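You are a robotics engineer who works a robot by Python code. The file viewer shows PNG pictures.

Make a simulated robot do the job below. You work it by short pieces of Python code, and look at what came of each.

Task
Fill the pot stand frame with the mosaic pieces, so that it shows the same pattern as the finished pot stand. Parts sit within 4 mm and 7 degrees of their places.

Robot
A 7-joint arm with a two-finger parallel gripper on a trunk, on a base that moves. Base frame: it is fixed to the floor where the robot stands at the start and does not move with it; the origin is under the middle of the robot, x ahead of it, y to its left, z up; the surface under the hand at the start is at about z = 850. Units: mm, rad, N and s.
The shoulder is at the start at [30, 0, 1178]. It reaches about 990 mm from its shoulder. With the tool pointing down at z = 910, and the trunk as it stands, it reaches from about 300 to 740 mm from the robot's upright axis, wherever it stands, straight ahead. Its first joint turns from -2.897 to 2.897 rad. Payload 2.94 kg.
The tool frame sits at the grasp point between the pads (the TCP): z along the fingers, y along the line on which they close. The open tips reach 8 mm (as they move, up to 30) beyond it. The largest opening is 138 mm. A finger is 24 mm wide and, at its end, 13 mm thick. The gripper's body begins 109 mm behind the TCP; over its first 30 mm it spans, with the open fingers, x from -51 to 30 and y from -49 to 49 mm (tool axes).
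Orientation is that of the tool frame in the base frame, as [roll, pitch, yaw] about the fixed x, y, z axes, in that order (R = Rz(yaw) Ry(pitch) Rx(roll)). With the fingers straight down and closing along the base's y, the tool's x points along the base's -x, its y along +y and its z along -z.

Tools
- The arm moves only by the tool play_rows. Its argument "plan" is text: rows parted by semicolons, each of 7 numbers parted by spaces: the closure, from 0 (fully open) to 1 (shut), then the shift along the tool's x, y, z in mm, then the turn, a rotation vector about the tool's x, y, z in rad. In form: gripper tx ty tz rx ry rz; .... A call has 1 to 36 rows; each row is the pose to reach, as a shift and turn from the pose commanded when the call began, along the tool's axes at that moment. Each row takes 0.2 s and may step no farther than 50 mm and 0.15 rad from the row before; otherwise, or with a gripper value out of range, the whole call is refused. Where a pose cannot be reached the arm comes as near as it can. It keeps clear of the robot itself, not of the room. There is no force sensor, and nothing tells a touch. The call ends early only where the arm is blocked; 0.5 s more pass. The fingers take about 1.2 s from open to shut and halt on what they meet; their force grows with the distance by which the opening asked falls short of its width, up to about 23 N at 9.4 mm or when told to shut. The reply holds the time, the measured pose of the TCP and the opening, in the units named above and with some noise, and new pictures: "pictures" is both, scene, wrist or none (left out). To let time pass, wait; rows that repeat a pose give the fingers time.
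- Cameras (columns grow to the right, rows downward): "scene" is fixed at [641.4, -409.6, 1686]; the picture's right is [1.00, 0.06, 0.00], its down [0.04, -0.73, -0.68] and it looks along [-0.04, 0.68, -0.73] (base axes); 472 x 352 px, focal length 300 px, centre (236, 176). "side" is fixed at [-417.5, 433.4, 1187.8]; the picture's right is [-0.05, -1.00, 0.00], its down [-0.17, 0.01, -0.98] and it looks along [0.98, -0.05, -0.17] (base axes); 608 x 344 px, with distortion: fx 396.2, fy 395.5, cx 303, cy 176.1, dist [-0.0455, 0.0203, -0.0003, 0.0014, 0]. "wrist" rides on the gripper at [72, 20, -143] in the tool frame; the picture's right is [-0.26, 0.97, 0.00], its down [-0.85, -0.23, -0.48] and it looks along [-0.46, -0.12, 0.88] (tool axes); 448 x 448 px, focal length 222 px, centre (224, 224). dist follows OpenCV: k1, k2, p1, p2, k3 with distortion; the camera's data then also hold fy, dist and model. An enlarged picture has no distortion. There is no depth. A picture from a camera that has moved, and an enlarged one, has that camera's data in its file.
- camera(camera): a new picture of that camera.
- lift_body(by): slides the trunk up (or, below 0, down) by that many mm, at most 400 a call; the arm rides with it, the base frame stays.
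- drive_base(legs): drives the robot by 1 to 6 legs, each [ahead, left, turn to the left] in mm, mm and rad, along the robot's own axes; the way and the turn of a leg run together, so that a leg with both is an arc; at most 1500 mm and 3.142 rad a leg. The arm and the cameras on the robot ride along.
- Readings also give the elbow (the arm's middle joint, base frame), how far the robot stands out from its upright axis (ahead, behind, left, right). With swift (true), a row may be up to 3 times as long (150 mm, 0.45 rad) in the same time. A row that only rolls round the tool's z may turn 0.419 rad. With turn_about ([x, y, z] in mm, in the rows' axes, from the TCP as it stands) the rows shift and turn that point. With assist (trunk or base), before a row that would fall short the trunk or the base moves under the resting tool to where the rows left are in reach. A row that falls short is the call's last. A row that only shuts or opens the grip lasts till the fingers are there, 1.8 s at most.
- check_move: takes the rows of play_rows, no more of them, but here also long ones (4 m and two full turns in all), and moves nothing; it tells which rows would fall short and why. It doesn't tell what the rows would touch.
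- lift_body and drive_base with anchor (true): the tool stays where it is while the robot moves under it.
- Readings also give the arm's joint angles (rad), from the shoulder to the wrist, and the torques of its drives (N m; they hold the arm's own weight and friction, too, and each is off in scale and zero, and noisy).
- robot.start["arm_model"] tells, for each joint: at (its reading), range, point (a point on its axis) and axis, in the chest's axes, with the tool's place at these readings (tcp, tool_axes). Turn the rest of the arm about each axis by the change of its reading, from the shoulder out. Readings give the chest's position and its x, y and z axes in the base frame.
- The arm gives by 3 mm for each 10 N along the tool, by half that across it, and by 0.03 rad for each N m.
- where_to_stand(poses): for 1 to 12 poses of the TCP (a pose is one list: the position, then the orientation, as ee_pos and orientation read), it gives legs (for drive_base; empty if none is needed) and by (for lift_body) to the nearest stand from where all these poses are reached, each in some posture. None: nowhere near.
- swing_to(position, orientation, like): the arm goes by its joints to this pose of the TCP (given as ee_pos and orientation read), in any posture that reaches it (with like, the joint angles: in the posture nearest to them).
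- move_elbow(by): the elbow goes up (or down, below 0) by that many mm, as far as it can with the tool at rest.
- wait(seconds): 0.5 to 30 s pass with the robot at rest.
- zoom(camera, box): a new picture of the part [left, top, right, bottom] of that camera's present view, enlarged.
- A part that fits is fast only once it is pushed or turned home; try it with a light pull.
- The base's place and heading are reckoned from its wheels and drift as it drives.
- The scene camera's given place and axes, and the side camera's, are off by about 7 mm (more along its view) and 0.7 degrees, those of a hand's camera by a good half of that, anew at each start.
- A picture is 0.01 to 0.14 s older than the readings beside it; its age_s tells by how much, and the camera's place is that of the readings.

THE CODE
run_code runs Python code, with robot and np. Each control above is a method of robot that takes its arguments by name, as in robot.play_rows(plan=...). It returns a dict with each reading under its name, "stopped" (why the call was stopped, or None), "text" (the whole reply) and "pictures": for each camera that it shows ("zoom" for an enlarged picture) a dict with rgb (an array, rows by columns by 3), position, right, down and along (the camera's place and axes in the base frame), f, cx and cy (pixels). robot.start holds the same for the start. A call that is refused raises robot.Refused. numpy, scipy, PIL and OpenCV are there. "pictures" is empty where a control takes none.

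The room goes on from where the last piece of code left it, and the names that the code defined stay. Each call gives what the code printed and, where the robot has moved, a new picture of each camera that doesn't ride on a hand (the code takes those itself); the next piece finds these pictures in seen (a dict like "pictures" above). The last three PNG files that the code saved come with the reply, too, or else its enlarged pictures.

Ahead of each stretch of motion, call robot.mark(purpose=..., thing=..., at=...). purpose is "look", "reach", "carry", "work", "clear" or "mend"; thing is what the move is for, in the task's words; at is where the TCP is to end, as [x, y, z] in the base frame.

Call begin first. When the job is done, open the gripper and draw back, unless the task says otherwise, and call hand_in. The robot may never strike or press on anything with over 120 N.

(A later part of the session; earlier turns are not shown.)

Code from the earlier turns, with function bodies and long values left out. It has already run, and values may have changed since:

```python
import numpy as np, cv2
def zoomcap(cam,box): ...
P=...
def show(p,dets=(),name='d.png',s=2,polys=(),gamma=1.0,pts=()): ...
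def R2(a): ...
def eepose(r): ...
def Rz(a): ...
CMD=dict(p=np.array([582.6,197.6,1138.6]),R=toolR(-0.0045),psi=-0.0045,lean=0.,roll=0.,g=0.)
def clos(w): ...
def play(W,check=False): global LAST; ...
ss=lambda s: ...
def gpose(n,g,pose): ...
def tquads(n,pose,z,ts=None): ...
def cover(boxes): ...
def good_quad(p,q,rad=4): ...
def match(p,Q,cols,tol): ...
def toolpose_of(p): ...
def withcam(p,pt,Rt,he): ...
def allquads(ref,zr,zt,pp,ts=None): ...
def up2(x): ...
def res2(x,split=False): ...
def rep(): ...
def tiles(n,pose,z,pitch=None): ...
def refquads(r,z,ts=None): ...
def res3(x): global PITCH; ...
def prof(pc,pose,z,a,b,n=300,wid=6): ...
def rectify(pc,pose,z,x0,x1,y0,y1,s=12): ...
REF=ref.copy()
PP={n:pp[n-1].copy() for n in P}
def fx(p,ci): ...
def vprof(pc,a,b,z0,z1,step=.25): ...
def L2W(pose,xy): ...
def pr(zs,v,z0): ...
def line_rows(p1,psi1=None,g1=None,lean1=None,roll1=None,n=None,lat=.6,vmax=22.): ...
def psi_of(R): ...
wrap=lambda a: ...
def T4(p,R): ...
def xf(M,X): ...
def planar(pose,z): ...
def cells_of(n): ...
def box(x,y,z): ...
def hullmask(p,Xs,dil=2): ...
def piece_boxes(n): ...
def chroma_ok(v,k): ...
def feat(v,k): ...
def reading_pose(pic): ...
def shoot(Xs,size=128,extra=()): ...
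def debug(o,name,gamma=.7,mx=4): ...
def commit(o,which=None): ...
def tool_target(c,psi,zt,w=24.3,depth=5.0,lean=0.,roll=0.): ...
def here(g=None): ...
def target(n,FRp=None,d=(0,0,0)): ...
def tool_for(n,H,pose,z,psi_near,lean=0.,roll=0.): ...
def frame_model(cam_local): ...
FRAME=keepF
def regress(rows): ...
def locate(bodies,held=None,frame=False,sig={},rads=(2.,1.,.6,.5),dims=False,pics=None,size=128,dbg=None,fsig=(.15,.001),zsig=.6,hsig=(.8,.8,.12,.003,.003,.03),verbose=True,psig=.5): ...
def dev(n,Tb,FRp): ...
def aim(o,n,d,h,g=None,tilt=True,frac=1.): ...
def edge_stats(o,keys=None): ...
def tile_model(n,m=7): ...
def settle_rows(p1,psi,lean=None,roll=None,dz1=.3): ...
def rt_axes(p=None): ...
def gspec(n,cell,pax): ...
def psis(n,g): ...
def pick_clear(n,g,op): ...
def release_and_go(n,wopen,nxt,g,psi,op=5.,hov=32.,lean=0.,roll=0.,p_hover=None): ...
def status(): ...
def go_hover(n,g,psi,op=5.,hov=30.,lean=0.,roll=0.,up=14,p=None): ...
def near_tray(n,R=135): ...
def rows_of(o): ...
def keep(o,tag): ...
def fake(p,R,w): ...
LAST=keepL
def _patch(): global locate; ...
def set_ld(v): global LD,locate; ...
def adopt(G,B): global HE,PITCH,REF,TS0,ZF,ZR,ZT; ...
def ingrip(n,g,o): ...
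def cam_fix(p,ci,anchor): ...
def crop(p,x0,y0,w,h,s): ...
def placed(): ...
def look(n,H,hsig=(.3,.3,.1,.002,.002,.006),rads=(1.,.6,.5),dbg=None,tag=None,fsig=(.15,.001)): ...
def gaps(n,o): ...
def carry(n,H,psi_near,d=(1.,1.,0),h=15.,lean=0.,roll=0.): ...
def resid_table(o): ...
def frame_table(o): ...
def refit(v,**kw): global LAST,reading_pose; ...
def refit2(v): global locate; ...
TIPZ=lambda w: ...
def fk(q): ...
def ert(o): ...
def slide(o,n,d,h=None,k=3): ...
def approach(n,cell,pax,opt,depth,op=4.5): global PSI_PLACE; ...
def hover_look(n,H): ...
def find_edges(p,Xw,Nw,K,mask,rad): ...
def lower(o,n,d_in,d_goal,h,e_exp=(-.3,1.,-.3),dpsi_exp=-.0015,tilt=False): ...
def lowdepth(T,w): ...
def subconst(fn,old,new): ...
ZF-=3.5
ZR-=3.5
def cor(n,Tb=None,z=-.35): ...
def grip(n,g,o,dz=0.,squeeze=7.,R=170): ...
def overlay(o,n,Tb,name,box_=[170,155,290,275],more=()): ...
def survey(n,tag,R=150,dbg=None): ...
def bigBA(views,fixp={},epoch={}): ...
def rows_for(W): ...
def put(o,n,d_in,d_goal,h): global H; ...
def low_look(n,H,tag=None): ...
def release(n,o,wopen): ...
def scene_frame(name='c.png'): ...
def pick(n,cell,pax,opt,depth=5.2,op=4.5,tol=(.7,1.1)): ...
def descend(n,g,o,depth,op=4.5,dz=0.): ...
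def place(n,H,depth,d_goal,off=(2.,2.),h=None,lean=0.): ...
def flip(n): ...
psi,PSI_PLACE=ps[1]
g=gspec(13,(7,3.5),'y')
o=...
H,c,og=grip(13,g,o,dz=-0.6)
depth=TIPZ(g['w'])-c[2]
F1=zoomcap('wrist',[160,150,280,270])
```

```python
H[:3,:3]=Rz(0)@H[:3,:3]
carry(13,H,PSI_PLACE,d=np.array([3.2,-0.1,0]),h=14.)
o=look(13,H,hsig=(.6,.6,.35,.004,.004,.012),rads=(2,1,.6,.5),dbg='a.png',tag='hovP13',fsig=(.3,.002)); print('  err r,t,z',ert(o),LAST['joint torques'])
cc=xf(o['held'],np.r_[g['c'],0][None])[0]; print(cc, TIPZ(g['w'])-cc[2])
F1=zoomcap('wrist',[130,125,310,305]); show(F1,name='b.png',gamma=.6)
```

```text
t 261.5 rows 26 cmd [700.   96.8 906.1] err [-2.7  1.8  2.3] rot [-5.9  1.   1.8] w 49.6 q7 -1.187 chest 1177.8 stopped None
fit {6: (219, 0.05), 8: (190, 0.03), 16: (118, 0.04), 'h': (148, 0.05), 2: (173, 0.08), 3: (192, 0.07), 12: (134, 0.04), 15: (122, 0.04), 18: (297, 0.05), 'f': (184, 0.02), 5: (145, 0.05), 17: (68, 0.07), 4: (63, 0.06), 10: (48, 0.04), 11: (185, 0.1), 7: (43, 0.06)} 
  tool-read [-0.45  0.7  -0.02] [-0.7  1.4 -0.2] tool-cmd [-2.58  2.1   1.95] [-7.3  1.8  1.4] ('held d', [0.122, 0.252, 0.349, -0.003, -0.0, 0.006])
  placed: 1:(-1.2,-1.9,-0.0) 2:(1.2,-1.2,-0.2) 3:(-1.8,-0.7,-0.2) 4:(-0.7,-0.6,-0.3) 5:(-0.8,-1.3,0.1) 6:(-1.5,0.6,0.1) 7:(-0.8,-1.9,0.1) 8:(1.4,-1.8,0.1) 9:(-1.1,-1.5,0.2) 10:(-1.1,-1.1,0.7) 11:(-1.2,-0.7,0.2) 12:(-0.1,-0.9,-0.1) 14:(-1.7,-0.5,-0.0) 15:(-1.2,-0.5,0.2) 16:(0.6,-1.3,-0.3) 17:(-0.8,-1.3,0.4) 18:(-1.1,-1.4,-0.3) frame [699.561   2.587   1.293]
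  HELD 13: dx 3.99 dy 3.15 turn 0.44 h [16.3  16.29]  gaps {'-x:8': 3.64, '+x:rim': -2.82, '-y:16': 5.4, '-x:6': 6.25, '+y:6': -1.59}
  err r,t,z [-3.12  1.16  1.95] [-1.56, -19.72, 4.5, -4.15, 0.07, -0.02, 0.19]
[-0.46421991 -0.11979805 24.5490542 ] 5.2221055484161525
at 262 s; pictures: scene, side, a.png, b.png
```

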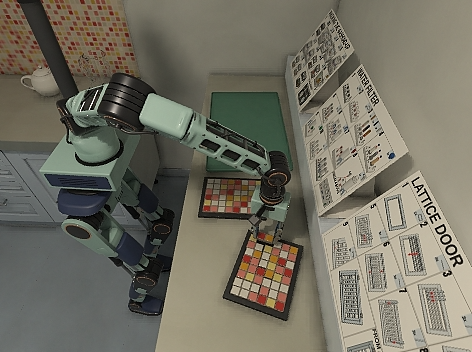

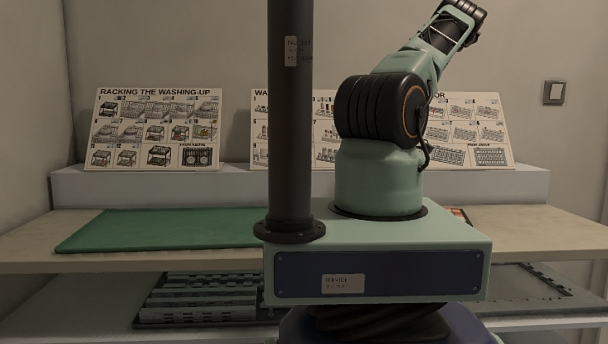

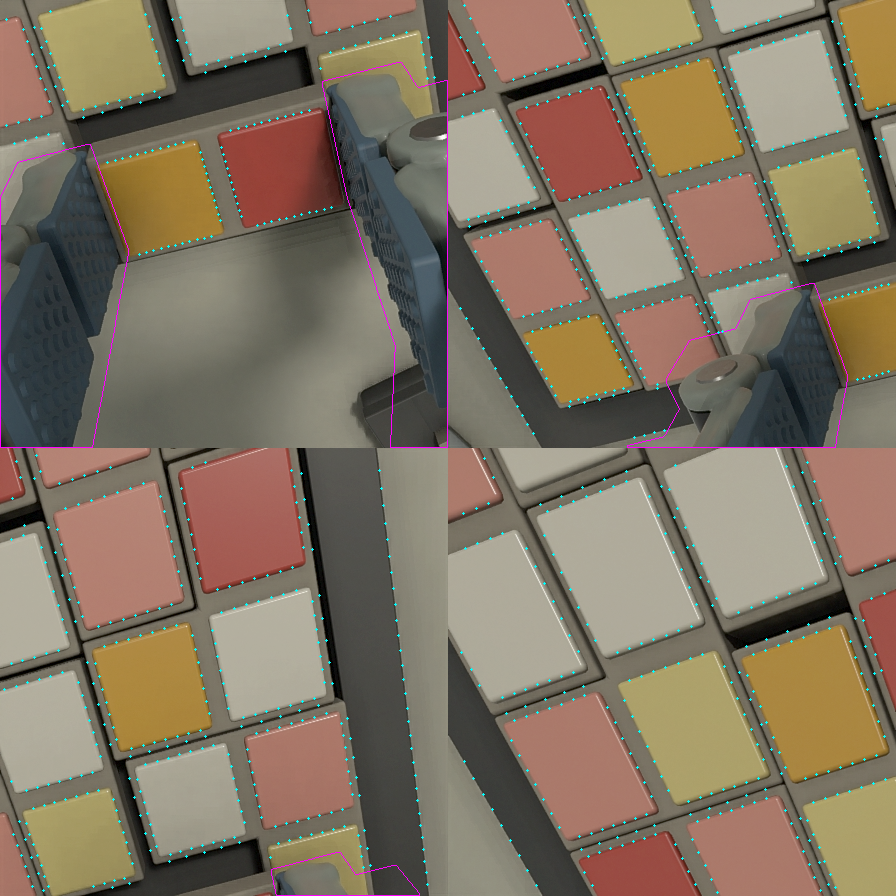

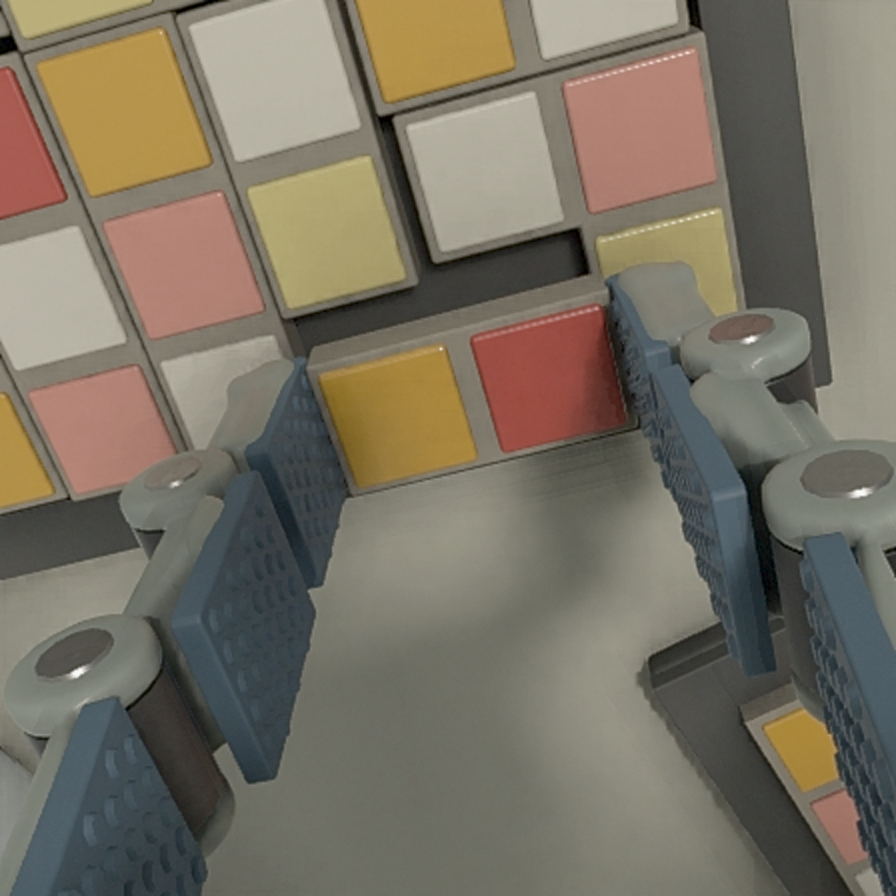

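```python
H=o['held'].copy(); e=ert(o); e_exp=.35*e+.65*np.array([-.1,.9,-.3])
de=e-e_exp; sh=np.r_[rt_axes().T@de[:2],de[2]]
p1,psi,_,_=aim(o,13,np.array([3.3,-0.35,0]),11.3,tilt=False); p1=p1+sh; psi+=.002
play(line_rows(p1,psi,n=4,lat=.7))
o=low_look(13,H,'midP13')
```

```text
t 262.8 rows 4 cmd [701.3  96.  902.6] err [-0.   0.3  1.7] rot [ 3.3  0.7 -4.5] w 49.6 q7 -1.189 chest 1177.8 stopped None
fit {6: (177, 0.05), 8: (200, 0.03), 16: (152, 0.03), 'h': (240, 0.04), 2: (198, 0.09), 3: (310, 0.07), 12: (156, 0.04), 15: (153, 0.03), 18: (221, 0.04), 'f': (172, 0.02), 5: (97, 0.06), 4: (66, 0.05), 10: (53, 0.03), 11: (265, 0.1), 17: (57, 0.06), 7: (28, 0.04)} 
  tool-read [-0.71  1.63 -0.73] [-1.2  1.9  0.8] tool-cmd [-1.29  1.68  1.26] [ 0.7  2.3 -2.9] ('held d', [0.006, 0.006, 0.04, -0.001, -0.0, 0.0])
  placed: 1:(-1.2,-1.9,0.0) 2:(1.2,-1.2,-0.2) 3:(-1.8,-0.7,-0.2) 4:(-0.8,-0.7,-0.2) 5:(-0.8,-1.4,0.1) 6:(-1.5,0.6,0.1) 7:(-0.9,-1.9,0.2) 8:(1.3,-1.8,0.1) 9:(-1.0,-1.5,0.2) 10:(-1.2,-1.1,0.7) 11:(-1.2,-0.7,0.2) 12:(-0.1,-0.9,-0.1) 14:(-1.6,-0.5,0.0) 15:(-1.3,-0.5,0.1) 16:(0.5,-1.3,-0.2) 17:(-0.9,-1.3,0.3) 18:(-1.1,-1.4,-0.3) frame [699.583   2.546   1.293]
  HELD 13: dx 3.71 dy 0.38 turn -0.11 h [12.09 12.16]  gaps {'-x:8': 3.3, '+x:rim': -2.39, '-y:16': 2.77, '-x:6': 6.15, '+y:6': 1.21}
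  err r,t,z [-1.76  1.18  1.26] torques [-1.27, -20.04, 4.95, -4.32, 0.31, 0.07, 0.1]
at 263 s; pictures: scene, side, b.png
```

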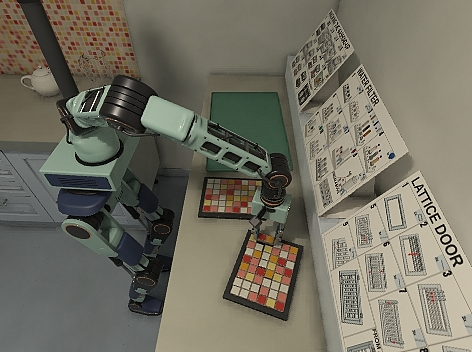

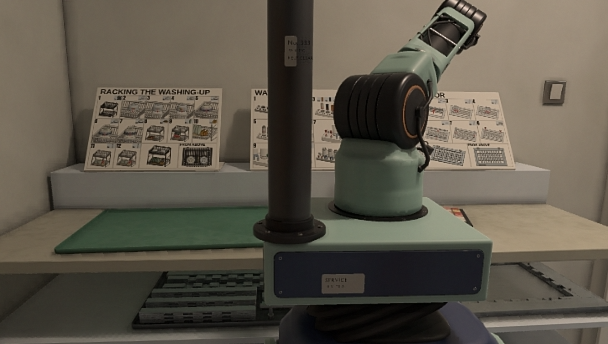

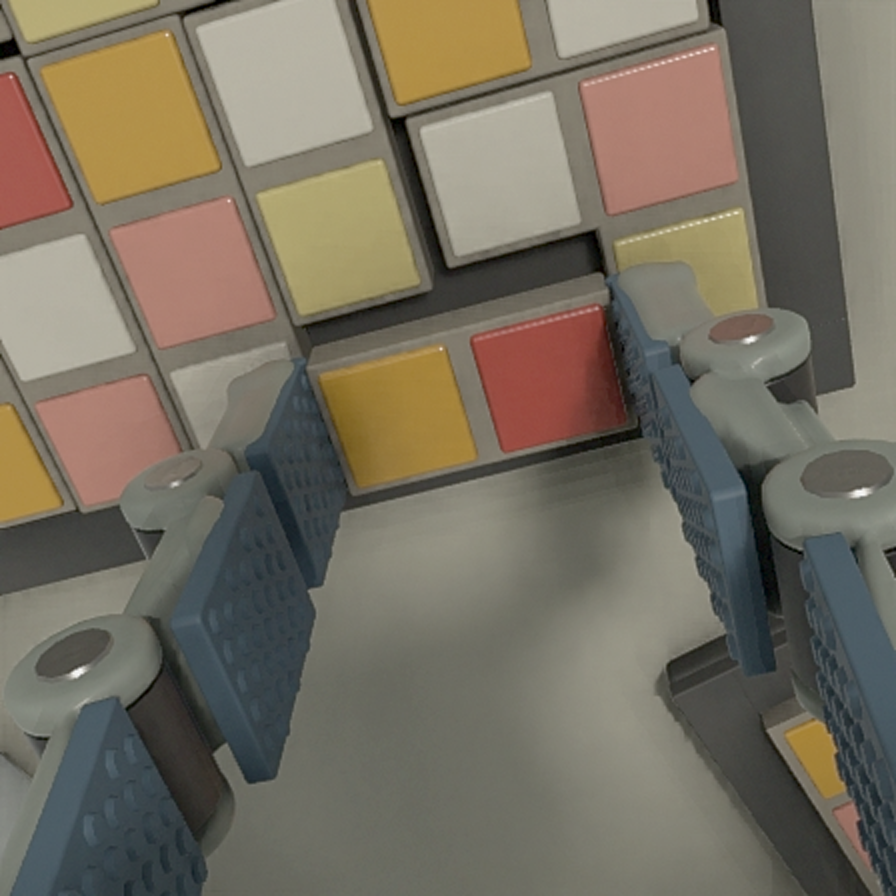

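```python
p1,psi,_,_=aim(o,13,np.array([3.2,-0.15,0]),7.6,tilt=False)
play(settle_rows(p1,psi,dz1=.4))
o=low_look(13,H,'lowP13')
```

```text
t 263.9 rows 4 cmd [701.7  95.4 898.1] err [-1.4  2.1 -0.1] rot [-1.1 -0.3 -2.3] w 49.6 q7 -1.189 chest 1177.8 stopped None
fit {6: (159, 0.04), 8: (173, 0.04), 16: (130, 0.04), 'h': (237, 0.04), 'f': (187, 0.03), 2: (191, 0.09), 3: (235, 0.07), 12: (134, 0.05), 15: (107, 0.03), 18: (202, 0.04), 5: (96, 0.06), 4: (55, 0.07), 10: (47, 0.03), 11: (240, 0.09), 17: (55, 0.06), 7: (25, 0.03)} 
  tool-read [-0.98  0.5   0.59] [-0.2  2.6 -1.5] tool-cmd [-1.46  1.34  0.46] [-2.   1.9 -2.5] ('held d', [0.004, 0.01, 0.038, -0.001, -0.0, -0.0])
  placed: 1:(-1.2,-1.9,-0.0) 2:(1.3,-1.2,-0.2) 3:(-1.7,-0.7,-0.2) 4:(-0.7,-0.7,-0.1) 5:(-0.7,-1.3,0.1) 6:(-1.4,0.6,0.0) 7:(-0.8,-1.9,0.2) 8:(1.4,-1.8,0.1) 9:(-1.0,-1.5,0.2) 10:(-1.1,-1.1,0.6) 11:(-1.1,-0.7,0.2) 12:(-0.1,-0.9,-0.1) 14:(-1.6,-0.4,-0.0) 15:(-1.2,-0.5,0.1) 16:(0.6,-1.3,-0.2) 17:(-0.8,-1.3,0.3) 18:(-1.0,-1.4,-0.3) frame [699.612   2.476   1.293]
  HELD 13: dx 2.82 dy -0.07 turn 0.01 h [6.81 6.85]  gaps {'-x:8': 2.37, '+x:rim': -1.46, '-y:16': 2.29, '-x:6': 5.19, '+y:6': 1.65}
  err r,t,z [-1.82  0.79  0.46] torques [-0.79, -20.05, 4.87, -4.19, 0.06, -0.1, 0.21]
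at 264 s; pictures: scene, side, b.png
```

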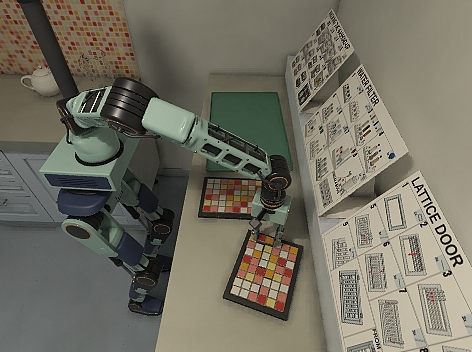

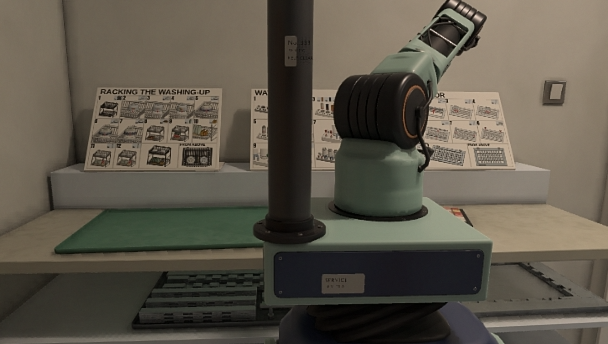

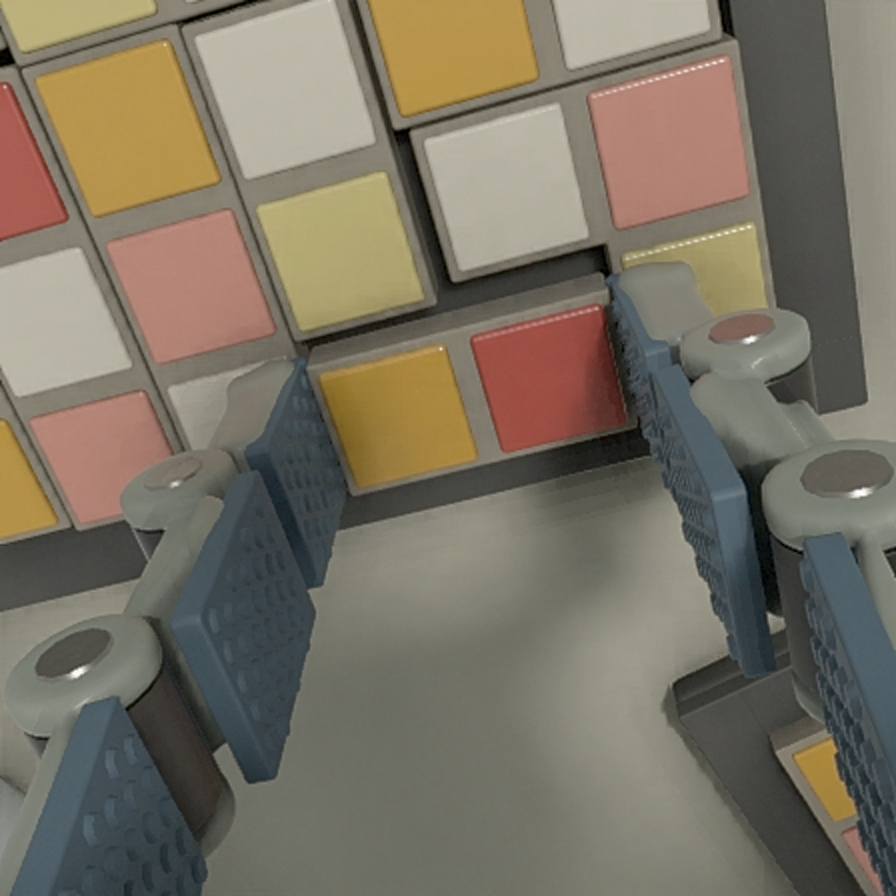

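```python
slide(o,13,(-1.0,-0.3,0),h=7.1,k=3)
o=low_look(13,H,'setP13')
```

```text
t 264.7 rows 3 cmd [700.9  91.6 898.4] err [-0.5 -0.4  0.6] rot [-0.8  0.8 -2.3] w 49.6 q7 -1.199 chest 1177.8 stopped None
fit {6: (129, 0.05), 8: (108, 0.04), 16: (97, 0.05), 'h': (259, 0.04), 'f': (200, 0.03), 2: (269, 0.08), 3: (233, 0.07), 12: (156, 0.04), 15: (132, 0.03), 18: (245, 0.04), 5: (178, 0.07), 4: (53, 0.06), 10: (70, 0.05), 11: (228, 0.08), 17: (102, 0.05), 7: (57, 0.05)} 
  tool-read [-0.04  0.92 -0.59] [-0.3  0.7 -0.4] tool-cmd [-0.39  1.03  0.21] [-1.3  2.3 -1.5] ('held d', [0.007, 0.006, 0.036, -0.001, -0.0, 0.0])
  placed: 1:(-1.2,-1.8,-0.0) 2:(0.5,-1.2,0.2) 3:(-1.8,-0.7,-0.2) 4:(-0.7,-0.7,-0.2) 5:(-0.7,-1.4,0.1) 6:(-1.4,0.6,0.1) 7:(-0.7,-1.9,0.1) 8:(1.4,-1.9,0.1) 9:(-1.0,-1.5,0.2) 10:(-1.1,-1.1,0.7) 11:(-1.2,-0.7,0.2) 12:(-0.1,-1.0,-0.2) 14:(-1.6,-0.4,-0.0) 15:(-1.2,-0.5,0.1) 16:(0.4,-1.4,-0.3) 17:(-0.8,-1.3,0.3) 18:(-1.0,-1.4,-0.3) frame [699.614   2.476   1.293]
  HELD 13: dx -0.99 dy -1.40 turn 0.07 h [6.84 6.89]  gaps {'-x:8': -1.41, '+x:rim': 2.33, '-y:16': 1.04, '-x:6': 1.35, '+y:6': 3.01}
  err r,t,z [-0.7   0.84  0.21] torques [-0.87, -19.29, 4.66, -4.34, 0.04, 0.06, 0.2]
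at 265 s; pictures: scene, side, b.png
```

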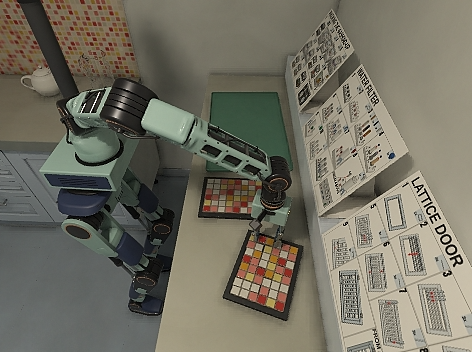

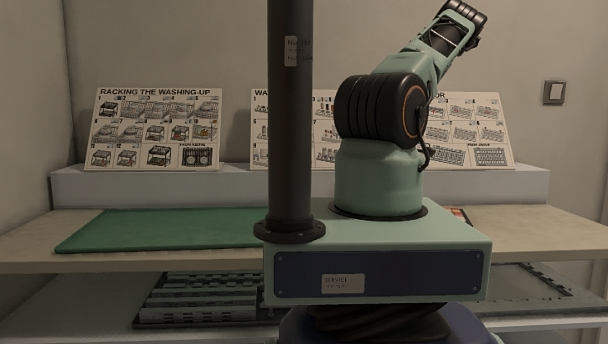

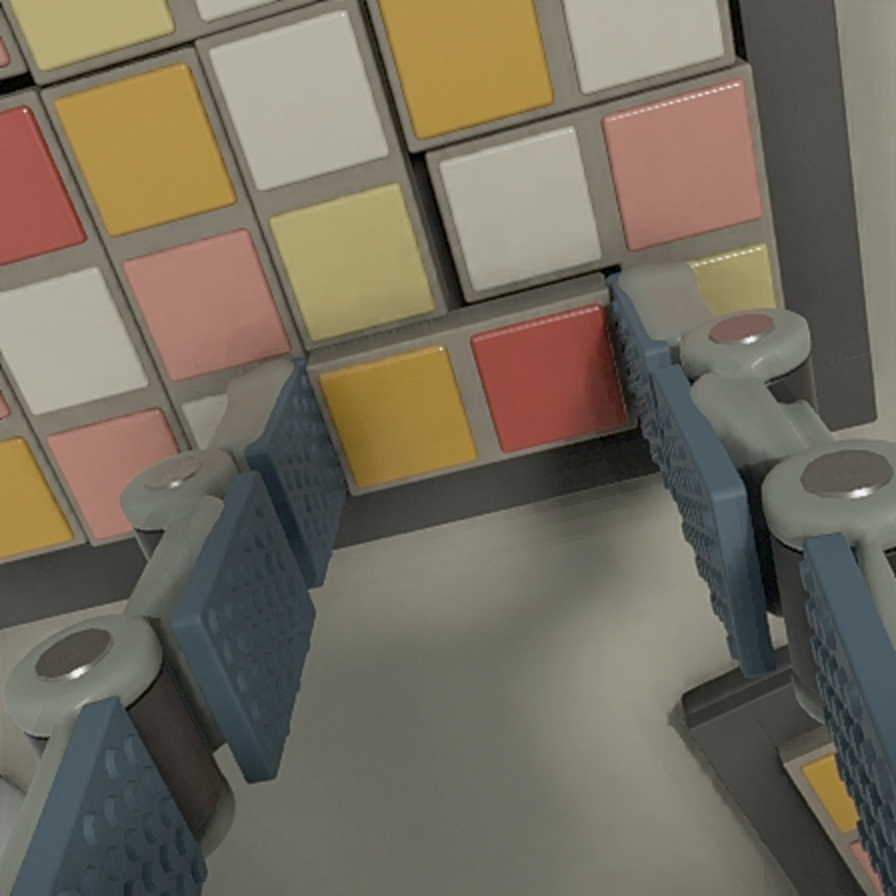

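```python
a=FRAME['pose'][2]; PP[8][:2]+=R2(a)@[-1.7,0]
o=low_look(13,H,'setP13b')
o=low_look(13,H,'setP13b')
```

```text
fit {6: (129, 0.06), 8: (174, 0.03), 16: (99, 0.04), 'h': (259, 0.04), 'f': (234, 0.02), 2: (294, 0.07), 3: (318, 0.07), 12: (164, 0.04), 15: (151, 0.03), 18: (253, 0.04), 5: (167, 0.07), 4: (64, 0.06), 10: (70, 0.05), 11: (262, 0.09), 17: (97, 0.05), 7: (45, 0.05)} 
  tool-read [-0.04  0.88 -0.58] [-0.3  0.8 -0.3] tool-cmd [-0.39  0.98  0.21] [-1.2  2.5 -1.5] ('held d', [0.007, 0.004, 0.036, -0.001, -0.0, 0.0])
  placed: 1:(-1.1,-1.8,-0.0) 2:(0.5,-1.2,0.2) 3:(-1.8,-0.7,-0.2) 4:(-0.7,-0.7,-0.2) 5:(-0.7,-1.4,0.1) 6:(-1.4,0.6,0.1) 7:(-0.8,-1.9,0.1) 8:(-0.2,-1.9,0.1) 9:(-0.9,-1.4,0.2) 10:(-1.1,-1.1,0.7) 11:(-1.2,-0.7,0.2) 12:(-0.1,-1.0,-0.2) 14:(-1.5,-0.4,-0.0) 15:(-1.2,-0.5,0.1) 16:(0.4,-1.4,-0.3) 17:(-0.8,-1.3,0.3) 18:(-1.0,-1.4,-0.3) frame [699.616   2.44    1.293]
  HELD 13: dx -0.99 dy -1.41 turn 0.07 h [6.84 6.9 ]  gaps {'-x:8': 0.21, '+x:rim': 2.33, '-y:16': 1.04, '-x:6': 1.35, '+y:6': 3.01}
  err r,t,z [-0.69  0.8   0.21] torques [-0.87, -19.29, 4.66, -4.34, 0.04, 0.06, 0.2]
fit {6: (132, 0.06), 8: (161, 0.03), 16: (96, 0.04), 'h': (259, 0.04), 'f': (234, 0.02), 2: (291, 0.07), 3: (301, 0.07), 12: (164, 0.04), 15: (151, 0.03), 18: (246, 0.04), 5: (261, 0.07), 4: (64, 0.07), 10: (70, 0.05), 11: (260, 0.09), 17: (111, 0.05), 7: (65, 0.04)} 
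  tool-read [-0.05  0.85 -0.59] [-0.3  0.6 -0.2] tool-cmd [-0.4   0.95  0.2 ] [-1.2  2.3 -1.4] ('held d', [0.006, 0.005, 0.037, -0.001, -0.0, 0.0])
  placed: 1:(-1.1,-1.8,-0.0) 2:(0.5,-1.2,0.2) 3:(-1.8,-0.7,-0.2) 4:(-0.7,-0.7,-0.2) 5:(-0.7,-1.4,0.1) 6:(-1.4,0.6,0.1) 7:(-0.7,-1.9,0.1) 8:(-0.2,-1.9,0.1) 9:(-0.9,-1.4,0.2) 10:(-1.1,-1.1,0.7) 11:(-1.1,-0.7,0.2) 12:(-0.1,-1.0,-0.2) 14:(-1.5,-0.4,-0.0) 15:(-1.2,-0.5,0.1) 16:(0.4,-1.4,-0.3) 17:(-0.8,-1.3,0.3) 18:(-1.0,-1.4,-0.3) frame [699.621   2.403   1.293]
  HELD 13: dx -0.99 dy -1.40 turn 0.07 h [6.83 6.89]  gaps {'-x:8': 0.21, '+x:rim': 2.32, '-y:16': 1.04, '-x:6': 1.35, '+y:6': 3.01}
  err r,t,z [-0.69  0.77  0.2 ] torques [-0.87, -19.29, 4.66, -4.34, 0.04, 0.06, 0.2]
at 265 s; pictures: b.png
```

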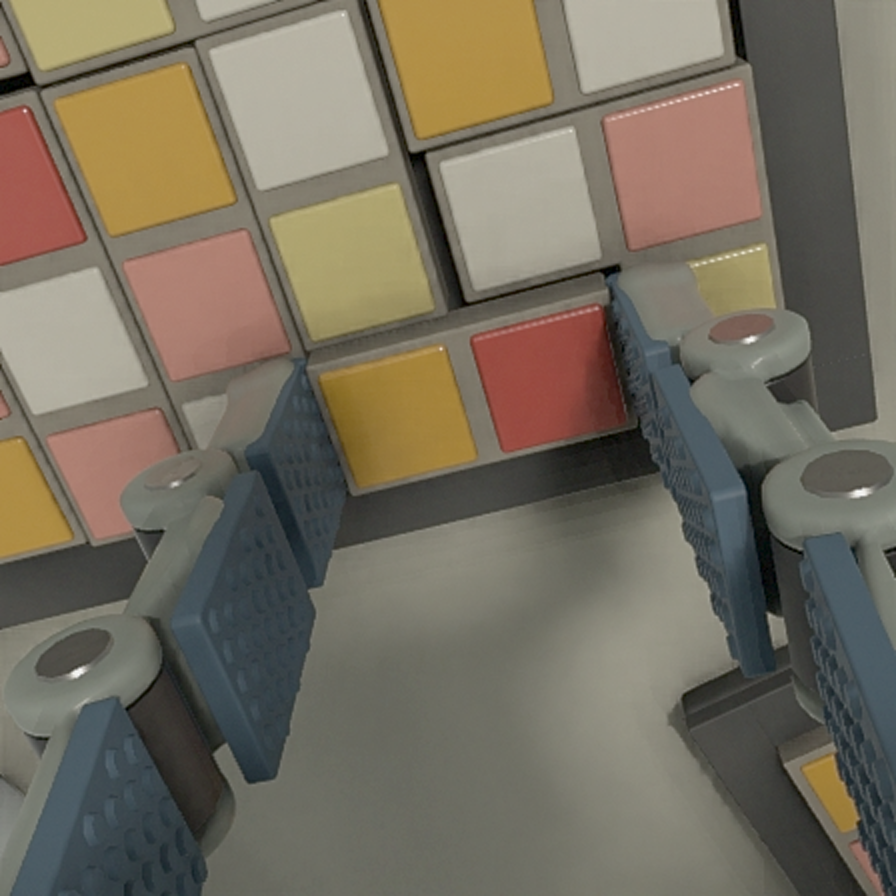

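```python
o2=release(13,o,55); print(LAST['joint torques'])
```

```text
t 265.3 rows 1 cmd [700.9  91.6 898.4] err [-0.6 -0.6  0.6] rot [-0.8  0.8 -2.3] w 55.2 q7 -1.199 chest 1177.8 stopped None
fit {2: (264, 0.07), 3: (242, 0.07), 8: (178, 0.04), 12: (157, 0.04), 13: (197, 0.06), 15: (127, 0.03), 16: (94, 0.05), 18: (228, 0.04), 'f': (188, 0.03), 5: (138, 0.06), 6: (127, 0.04), 4: (71, 0.05), 10: (83, 0.06), 11: (266, 0.08), 17: (86, 0.05), 7: (51, 0.05)} 
  tool-read [-0.06  0.72 -0.59] [-0.1  0.6 -0.1] tool-cmd [-0.5   0.66  0.2 ] [-1.1  2.2 -1.3] 
  placed: 1:(-1.1,-1.8,-0.0) 2:(0.4,-1.2,0.2) 3:(-1.8,-0.7,-0.2) 4:(-0.7,-0.7,-0.2) 5:(-0.7,-1.4,0.2) 6:(-1.4,0.6,0.0) 7:(-0.8,-1.9,0.1) 8:(-0.3,-1.9,0.1) 9:(-0.9,-1.4,0.2) 10:(-1.1,-1.1,0.8) 11:(-1.2,-0.7,0.2) 12:(-0.1,-1.0,-0.2) 13:(-0.9,-1.4,0.5) 14:(-1.5,-0.3,-0.0) 15:(-1.2,-0.6,0.1) 16:(0.4,-1.4,-0.3) 17:(-0.8,-1.3,0.3) 18:(-1.0,-1.4,-0.3) frame [699.622   2.381   1.293]
[-0.98, -19.59, 4.33, -4.15, 0.18, 0.02, 0.25]
at 265 s; pictures: scene, side, rel.png
```

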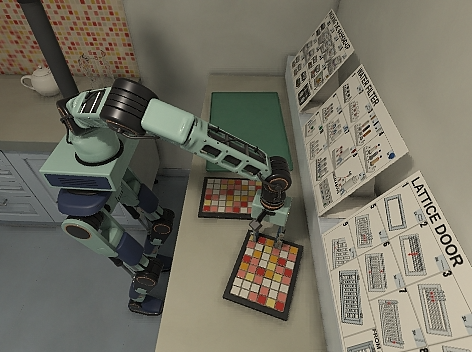

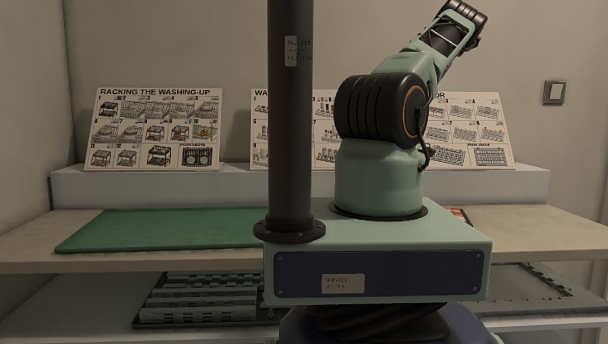

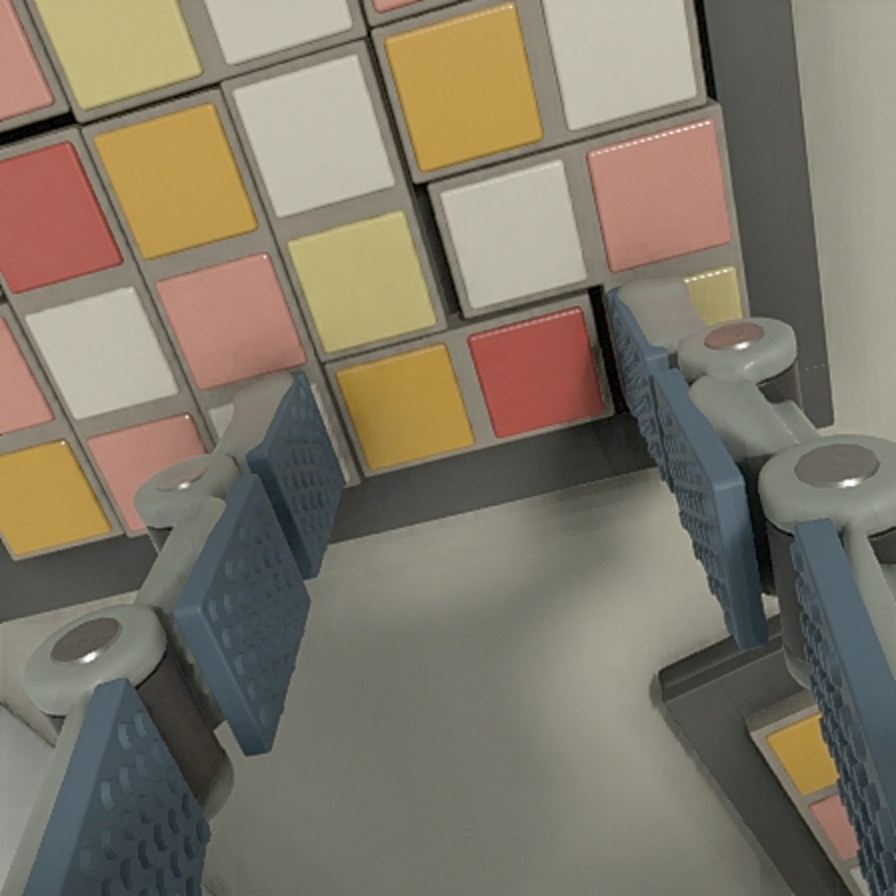

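```python
p0=CMD['p'].copy(); pe=np.array([650.,85.,1085.]); psi=CMD['psi']; g0=CMD['g']
robot.mark(purpose='clear',thing='pot stand frame',at=pe.tolist())
W=[]
for dz,fl,fg in ((3,0,0),(12,0,0),(32,.03,.15),(62,.15,.4),(98,.38,.65),(132,.64,.85),(160,.85,1),(179,.97,1),(pe[2]-p0[2],1,1)):
    W.append((np.r_[p0[:2]+(pe-p0)[:2]*fl,p0[2]+dz],psi,0.,0.,g0*(1-fg)))
play(W,check=True)
scene_frame()
r=robot.camera(camera='wrist'); show(r['pictures']['wrist'],name='w.png',gamma=.8)
```

```text
t 267.5 rows 9 cmd [ 650.   85. 1085.] err [-1.7  1.4  2.2] rot [ 1.5 -2.1 -0.3] w 137.5 q7 -1.309 chest 1177.0 stopped None
at 268 s; pictures: scene, side, c.png, w.png
```

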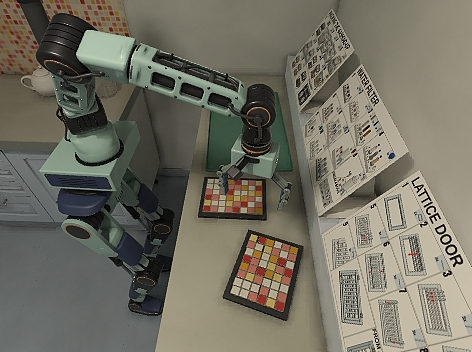

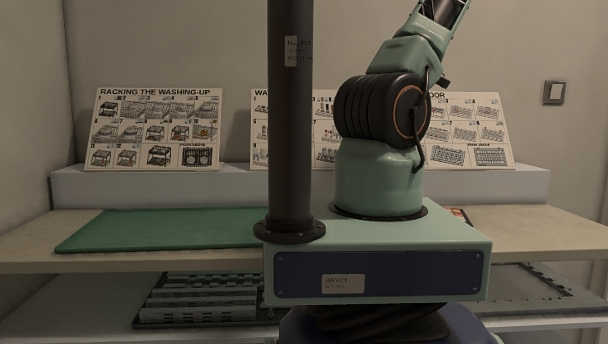

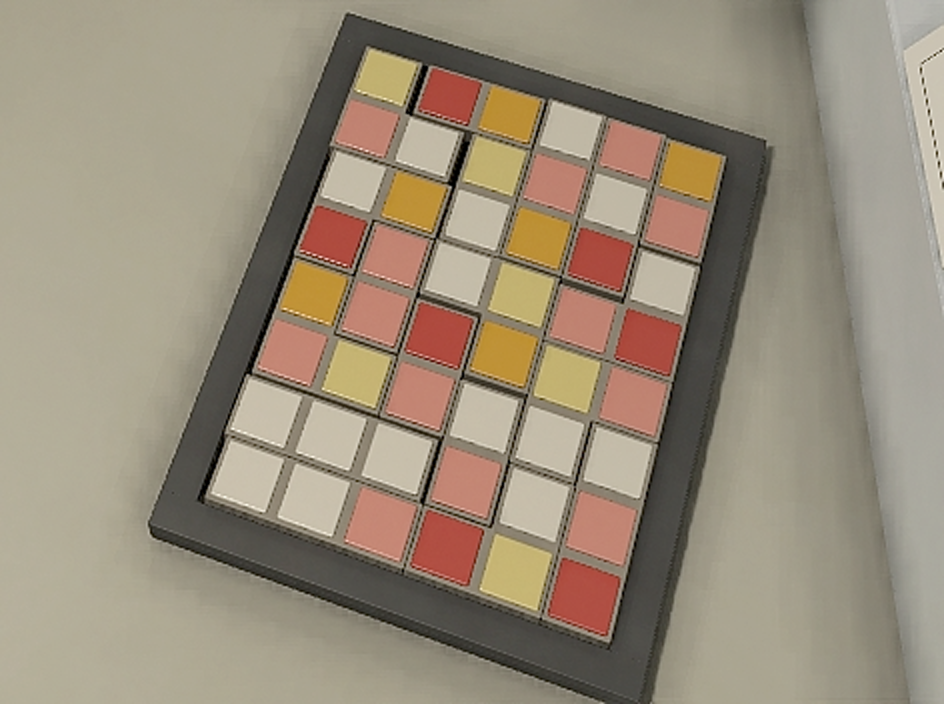

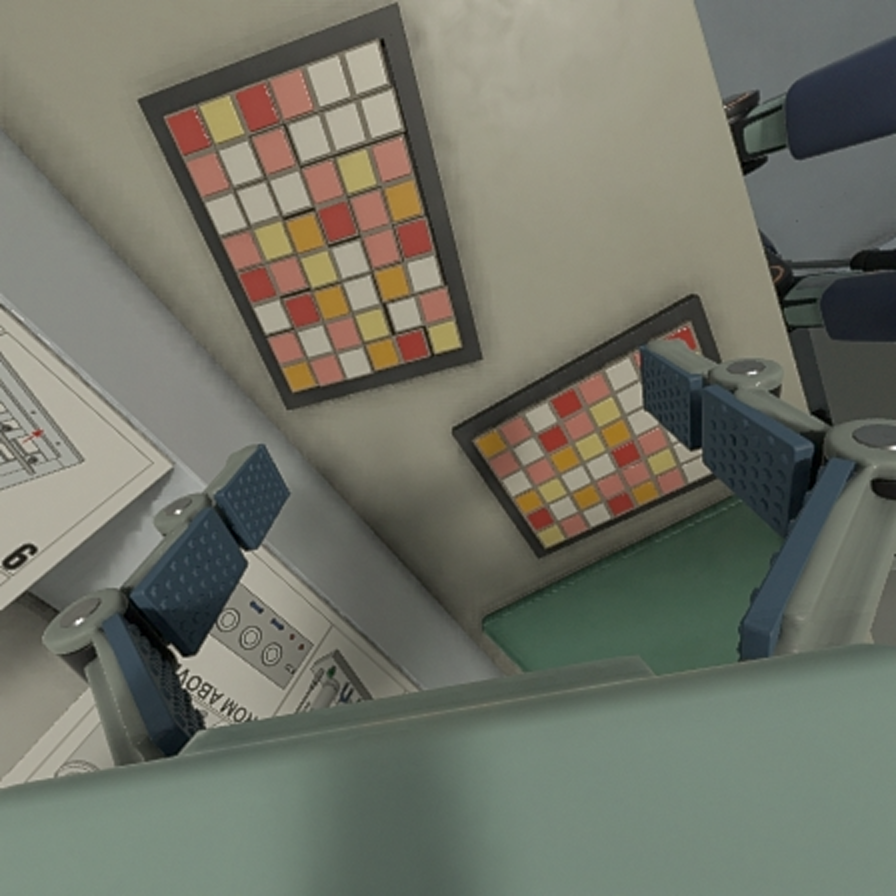

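```python
import cv2
from PIL import Image
bs=list(P)
o=locate(bs,frame=True,sig={m:(.8,.012) for m in bs},rads=(2.5,2,1.2,.6,.5),psig=1.0,zsig=1.0,fsig=(.3,.002))
for m in bs:
    d=dev(m,planar(o['poses'][m],ZF),o['frame'])[0]; print(m,'off %.1f mm  turn %.1f deg'%(np.hypot(*d[:2]),np.degrees(d[2])),d[:2].round(1),o['st'].get(m))
def rectify(pic,pose,z,s=3):
    xs=np.arange(-120,120,1/s); ys=np.arange(95,-95,-1/s); X,Y=np.meshgrid(xs,ys)
    Wd=xf(planar(pose,z),np.c_[X.ravel(),Y.ravel(),np.zeros(X.size)])-np.array(pic['position'])
    c=Wd@np.array([pic['right'],pic['down'],pic['along']]).T
    u=(pic['cx']+pic['f']*c[:,0]/c[:,2]).reshape(X.shape); v=(pic['cy']+pic['f']*c[:,1]/c[:,2]).reshape(X.shape)
    return cv2.remap(np.ascontiguousarray(pic['rgb']),u.astype('f4'),v.astype('f4'),cv2.INTER_LINEAR)
print(REF,ZR)
zf=zoomcap('wrist',[50,0,260,210]); zr=zoomcap('wrist',[215,130,385,300]); zs=zoomcap('scene',[190,160,275,230])
A=rectify(zf,o['frame'],ZF); B=rectify(zr,REF,ZR)
Image.fromarray(np.hstack([A,B])).save('cmp.png'); show(zs,name='refscene.png',gamma=.8)
```

```text
fit {2: (357, 0.05), 3: (279, 0.06), 4: (281, 0.06), 5: (208, 0.03), 6: (208, 0.05), 7: (266, 0.05), 8: (142, 0.05), 9: (275, 0.09), 10: (255, 0.07), 11: (365, 0.04), 12: (296, 0.07), 13: (142, 0.09), 14: (240, 0.09), 15: (168, 0.03), 16: (245, 0.04), 17: (265, 0.04), 18: (211, 0.04), 'f': (390, 0.03), 1: (204, 0.11)} 
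  tool-read [0.13 0.25 0.81] [-2.2 -0.5 -0.8] tool-cmd [-2.27  2.19  2.72] [-1.1 -2.2 -1.4] 
1 off 1.8 mm  turn 0.0 deg [-0.8 -1.6] (204, 0.11)
2 off 1.1 mm  turn 0.2 deg [ 0.2 -1. ] (357, 0.05)
3 off 2.0 mm  turn -0.2 deg [-1.9 -0.6] (279, 0.06)
4 off 1.0 mm  turn -0.2 deg [-0.8 -0.6] (281, 0.06)
5 off 1.5 mm  turn 0.1 deg [-0.9 -1.1] (208, 0.03)
6 off 1.6 mm  turn -0.1 deg [-1.4  0.8] (208, 0.05)
7 off 1.9 mm  turn 0.2 deg [-0.9 -1.6] (266, 0.05)
8 off 1.7 mm  turn 0.1 deg [-0.4 -1.7] (142, 0.05)
9 off 1.4 mm  turn -0.2 deg [-0.8 -1.1] (275, 0.09)
10 off 1.4 mm  turn 0.5 deg [-1.1 -0.9] (255, 0.07)
11 off 1.5 mm  turn 0.0 deg [-1.4 -0.6] (365, 0.04)
12 off 0.8 mm  turn -0.1 deg [-0.2 -0.8] (296, 0.07)
13 off 1.5 mm  turn 0.4 deg [-0.9 -1.3] (142, 0.09)
14 off 1.4 mm  turn -0.1 deg [-1.4 -0.2] (240, 0.09)
15 off 1.4 mm  turn 0.1 deg [-1.3 -0.5] (168, 0.03)
16 off 1.3 mm  turn -0.3 deg [ 0.3 -1.3] (245, 0.04)
17 off 1.5 mm  turn 0.3 deg [-1.  -1.1] (265, 0.04)
18 off 1.6 mm  turn -0.3 deg [-1.1 -1.2] (211, 0.04)
[587.60555222 271.48033453   0.01535706] 866.8754764029147
at 268 s; pictures: cmp.png, refscene.png
```

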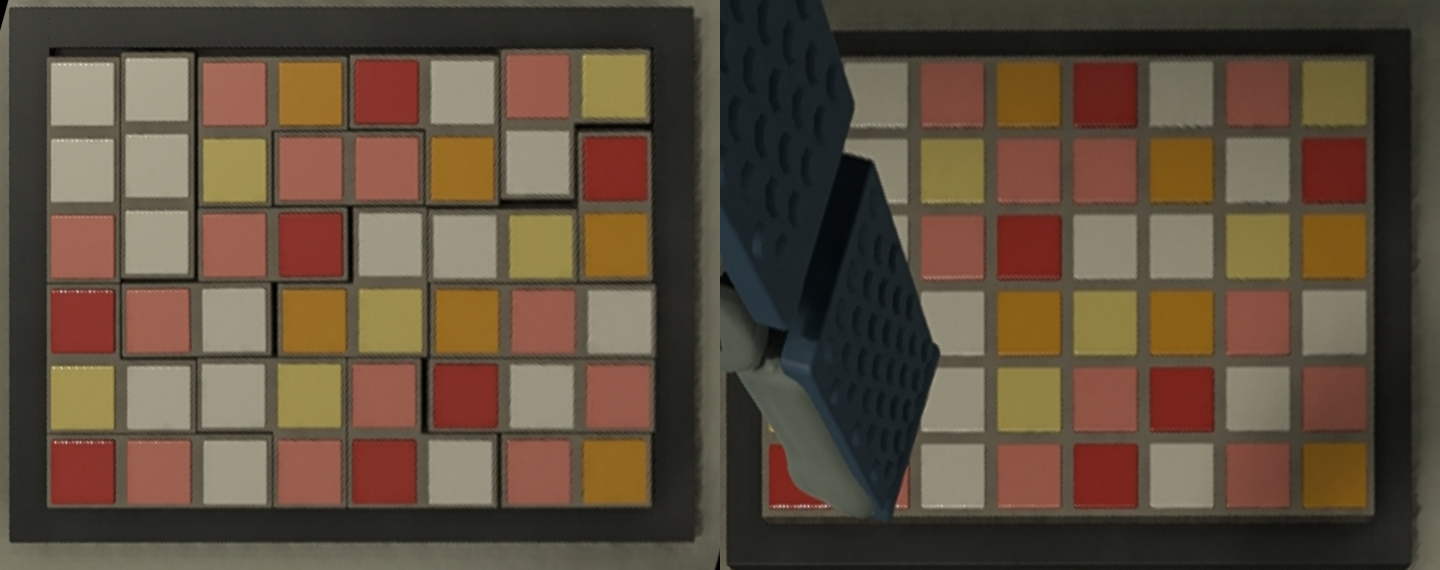

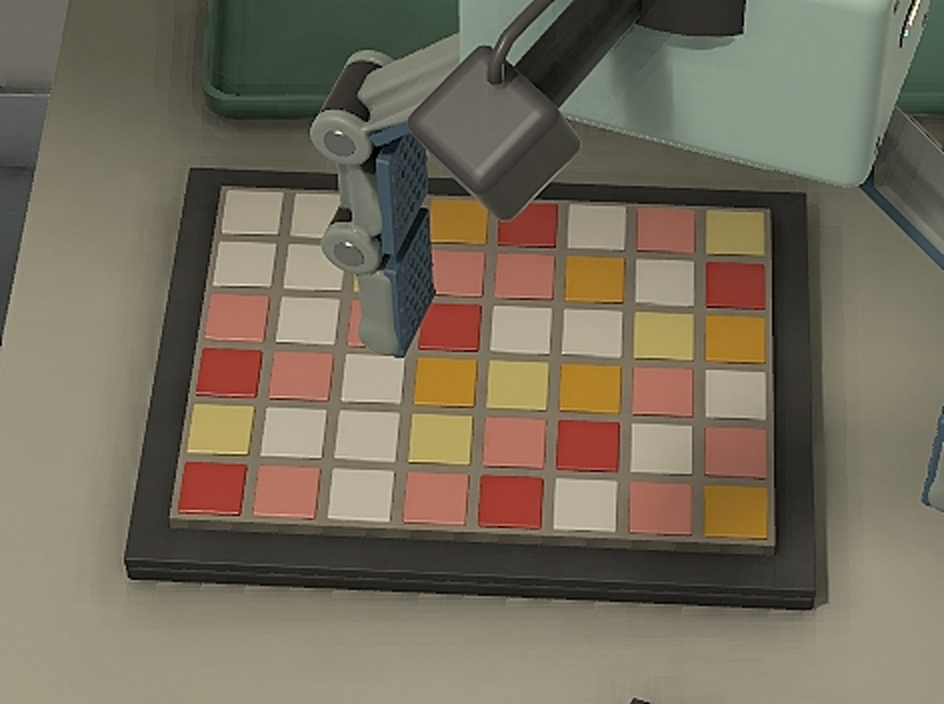

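Request:
hand_in()

```text
Handed in.
```

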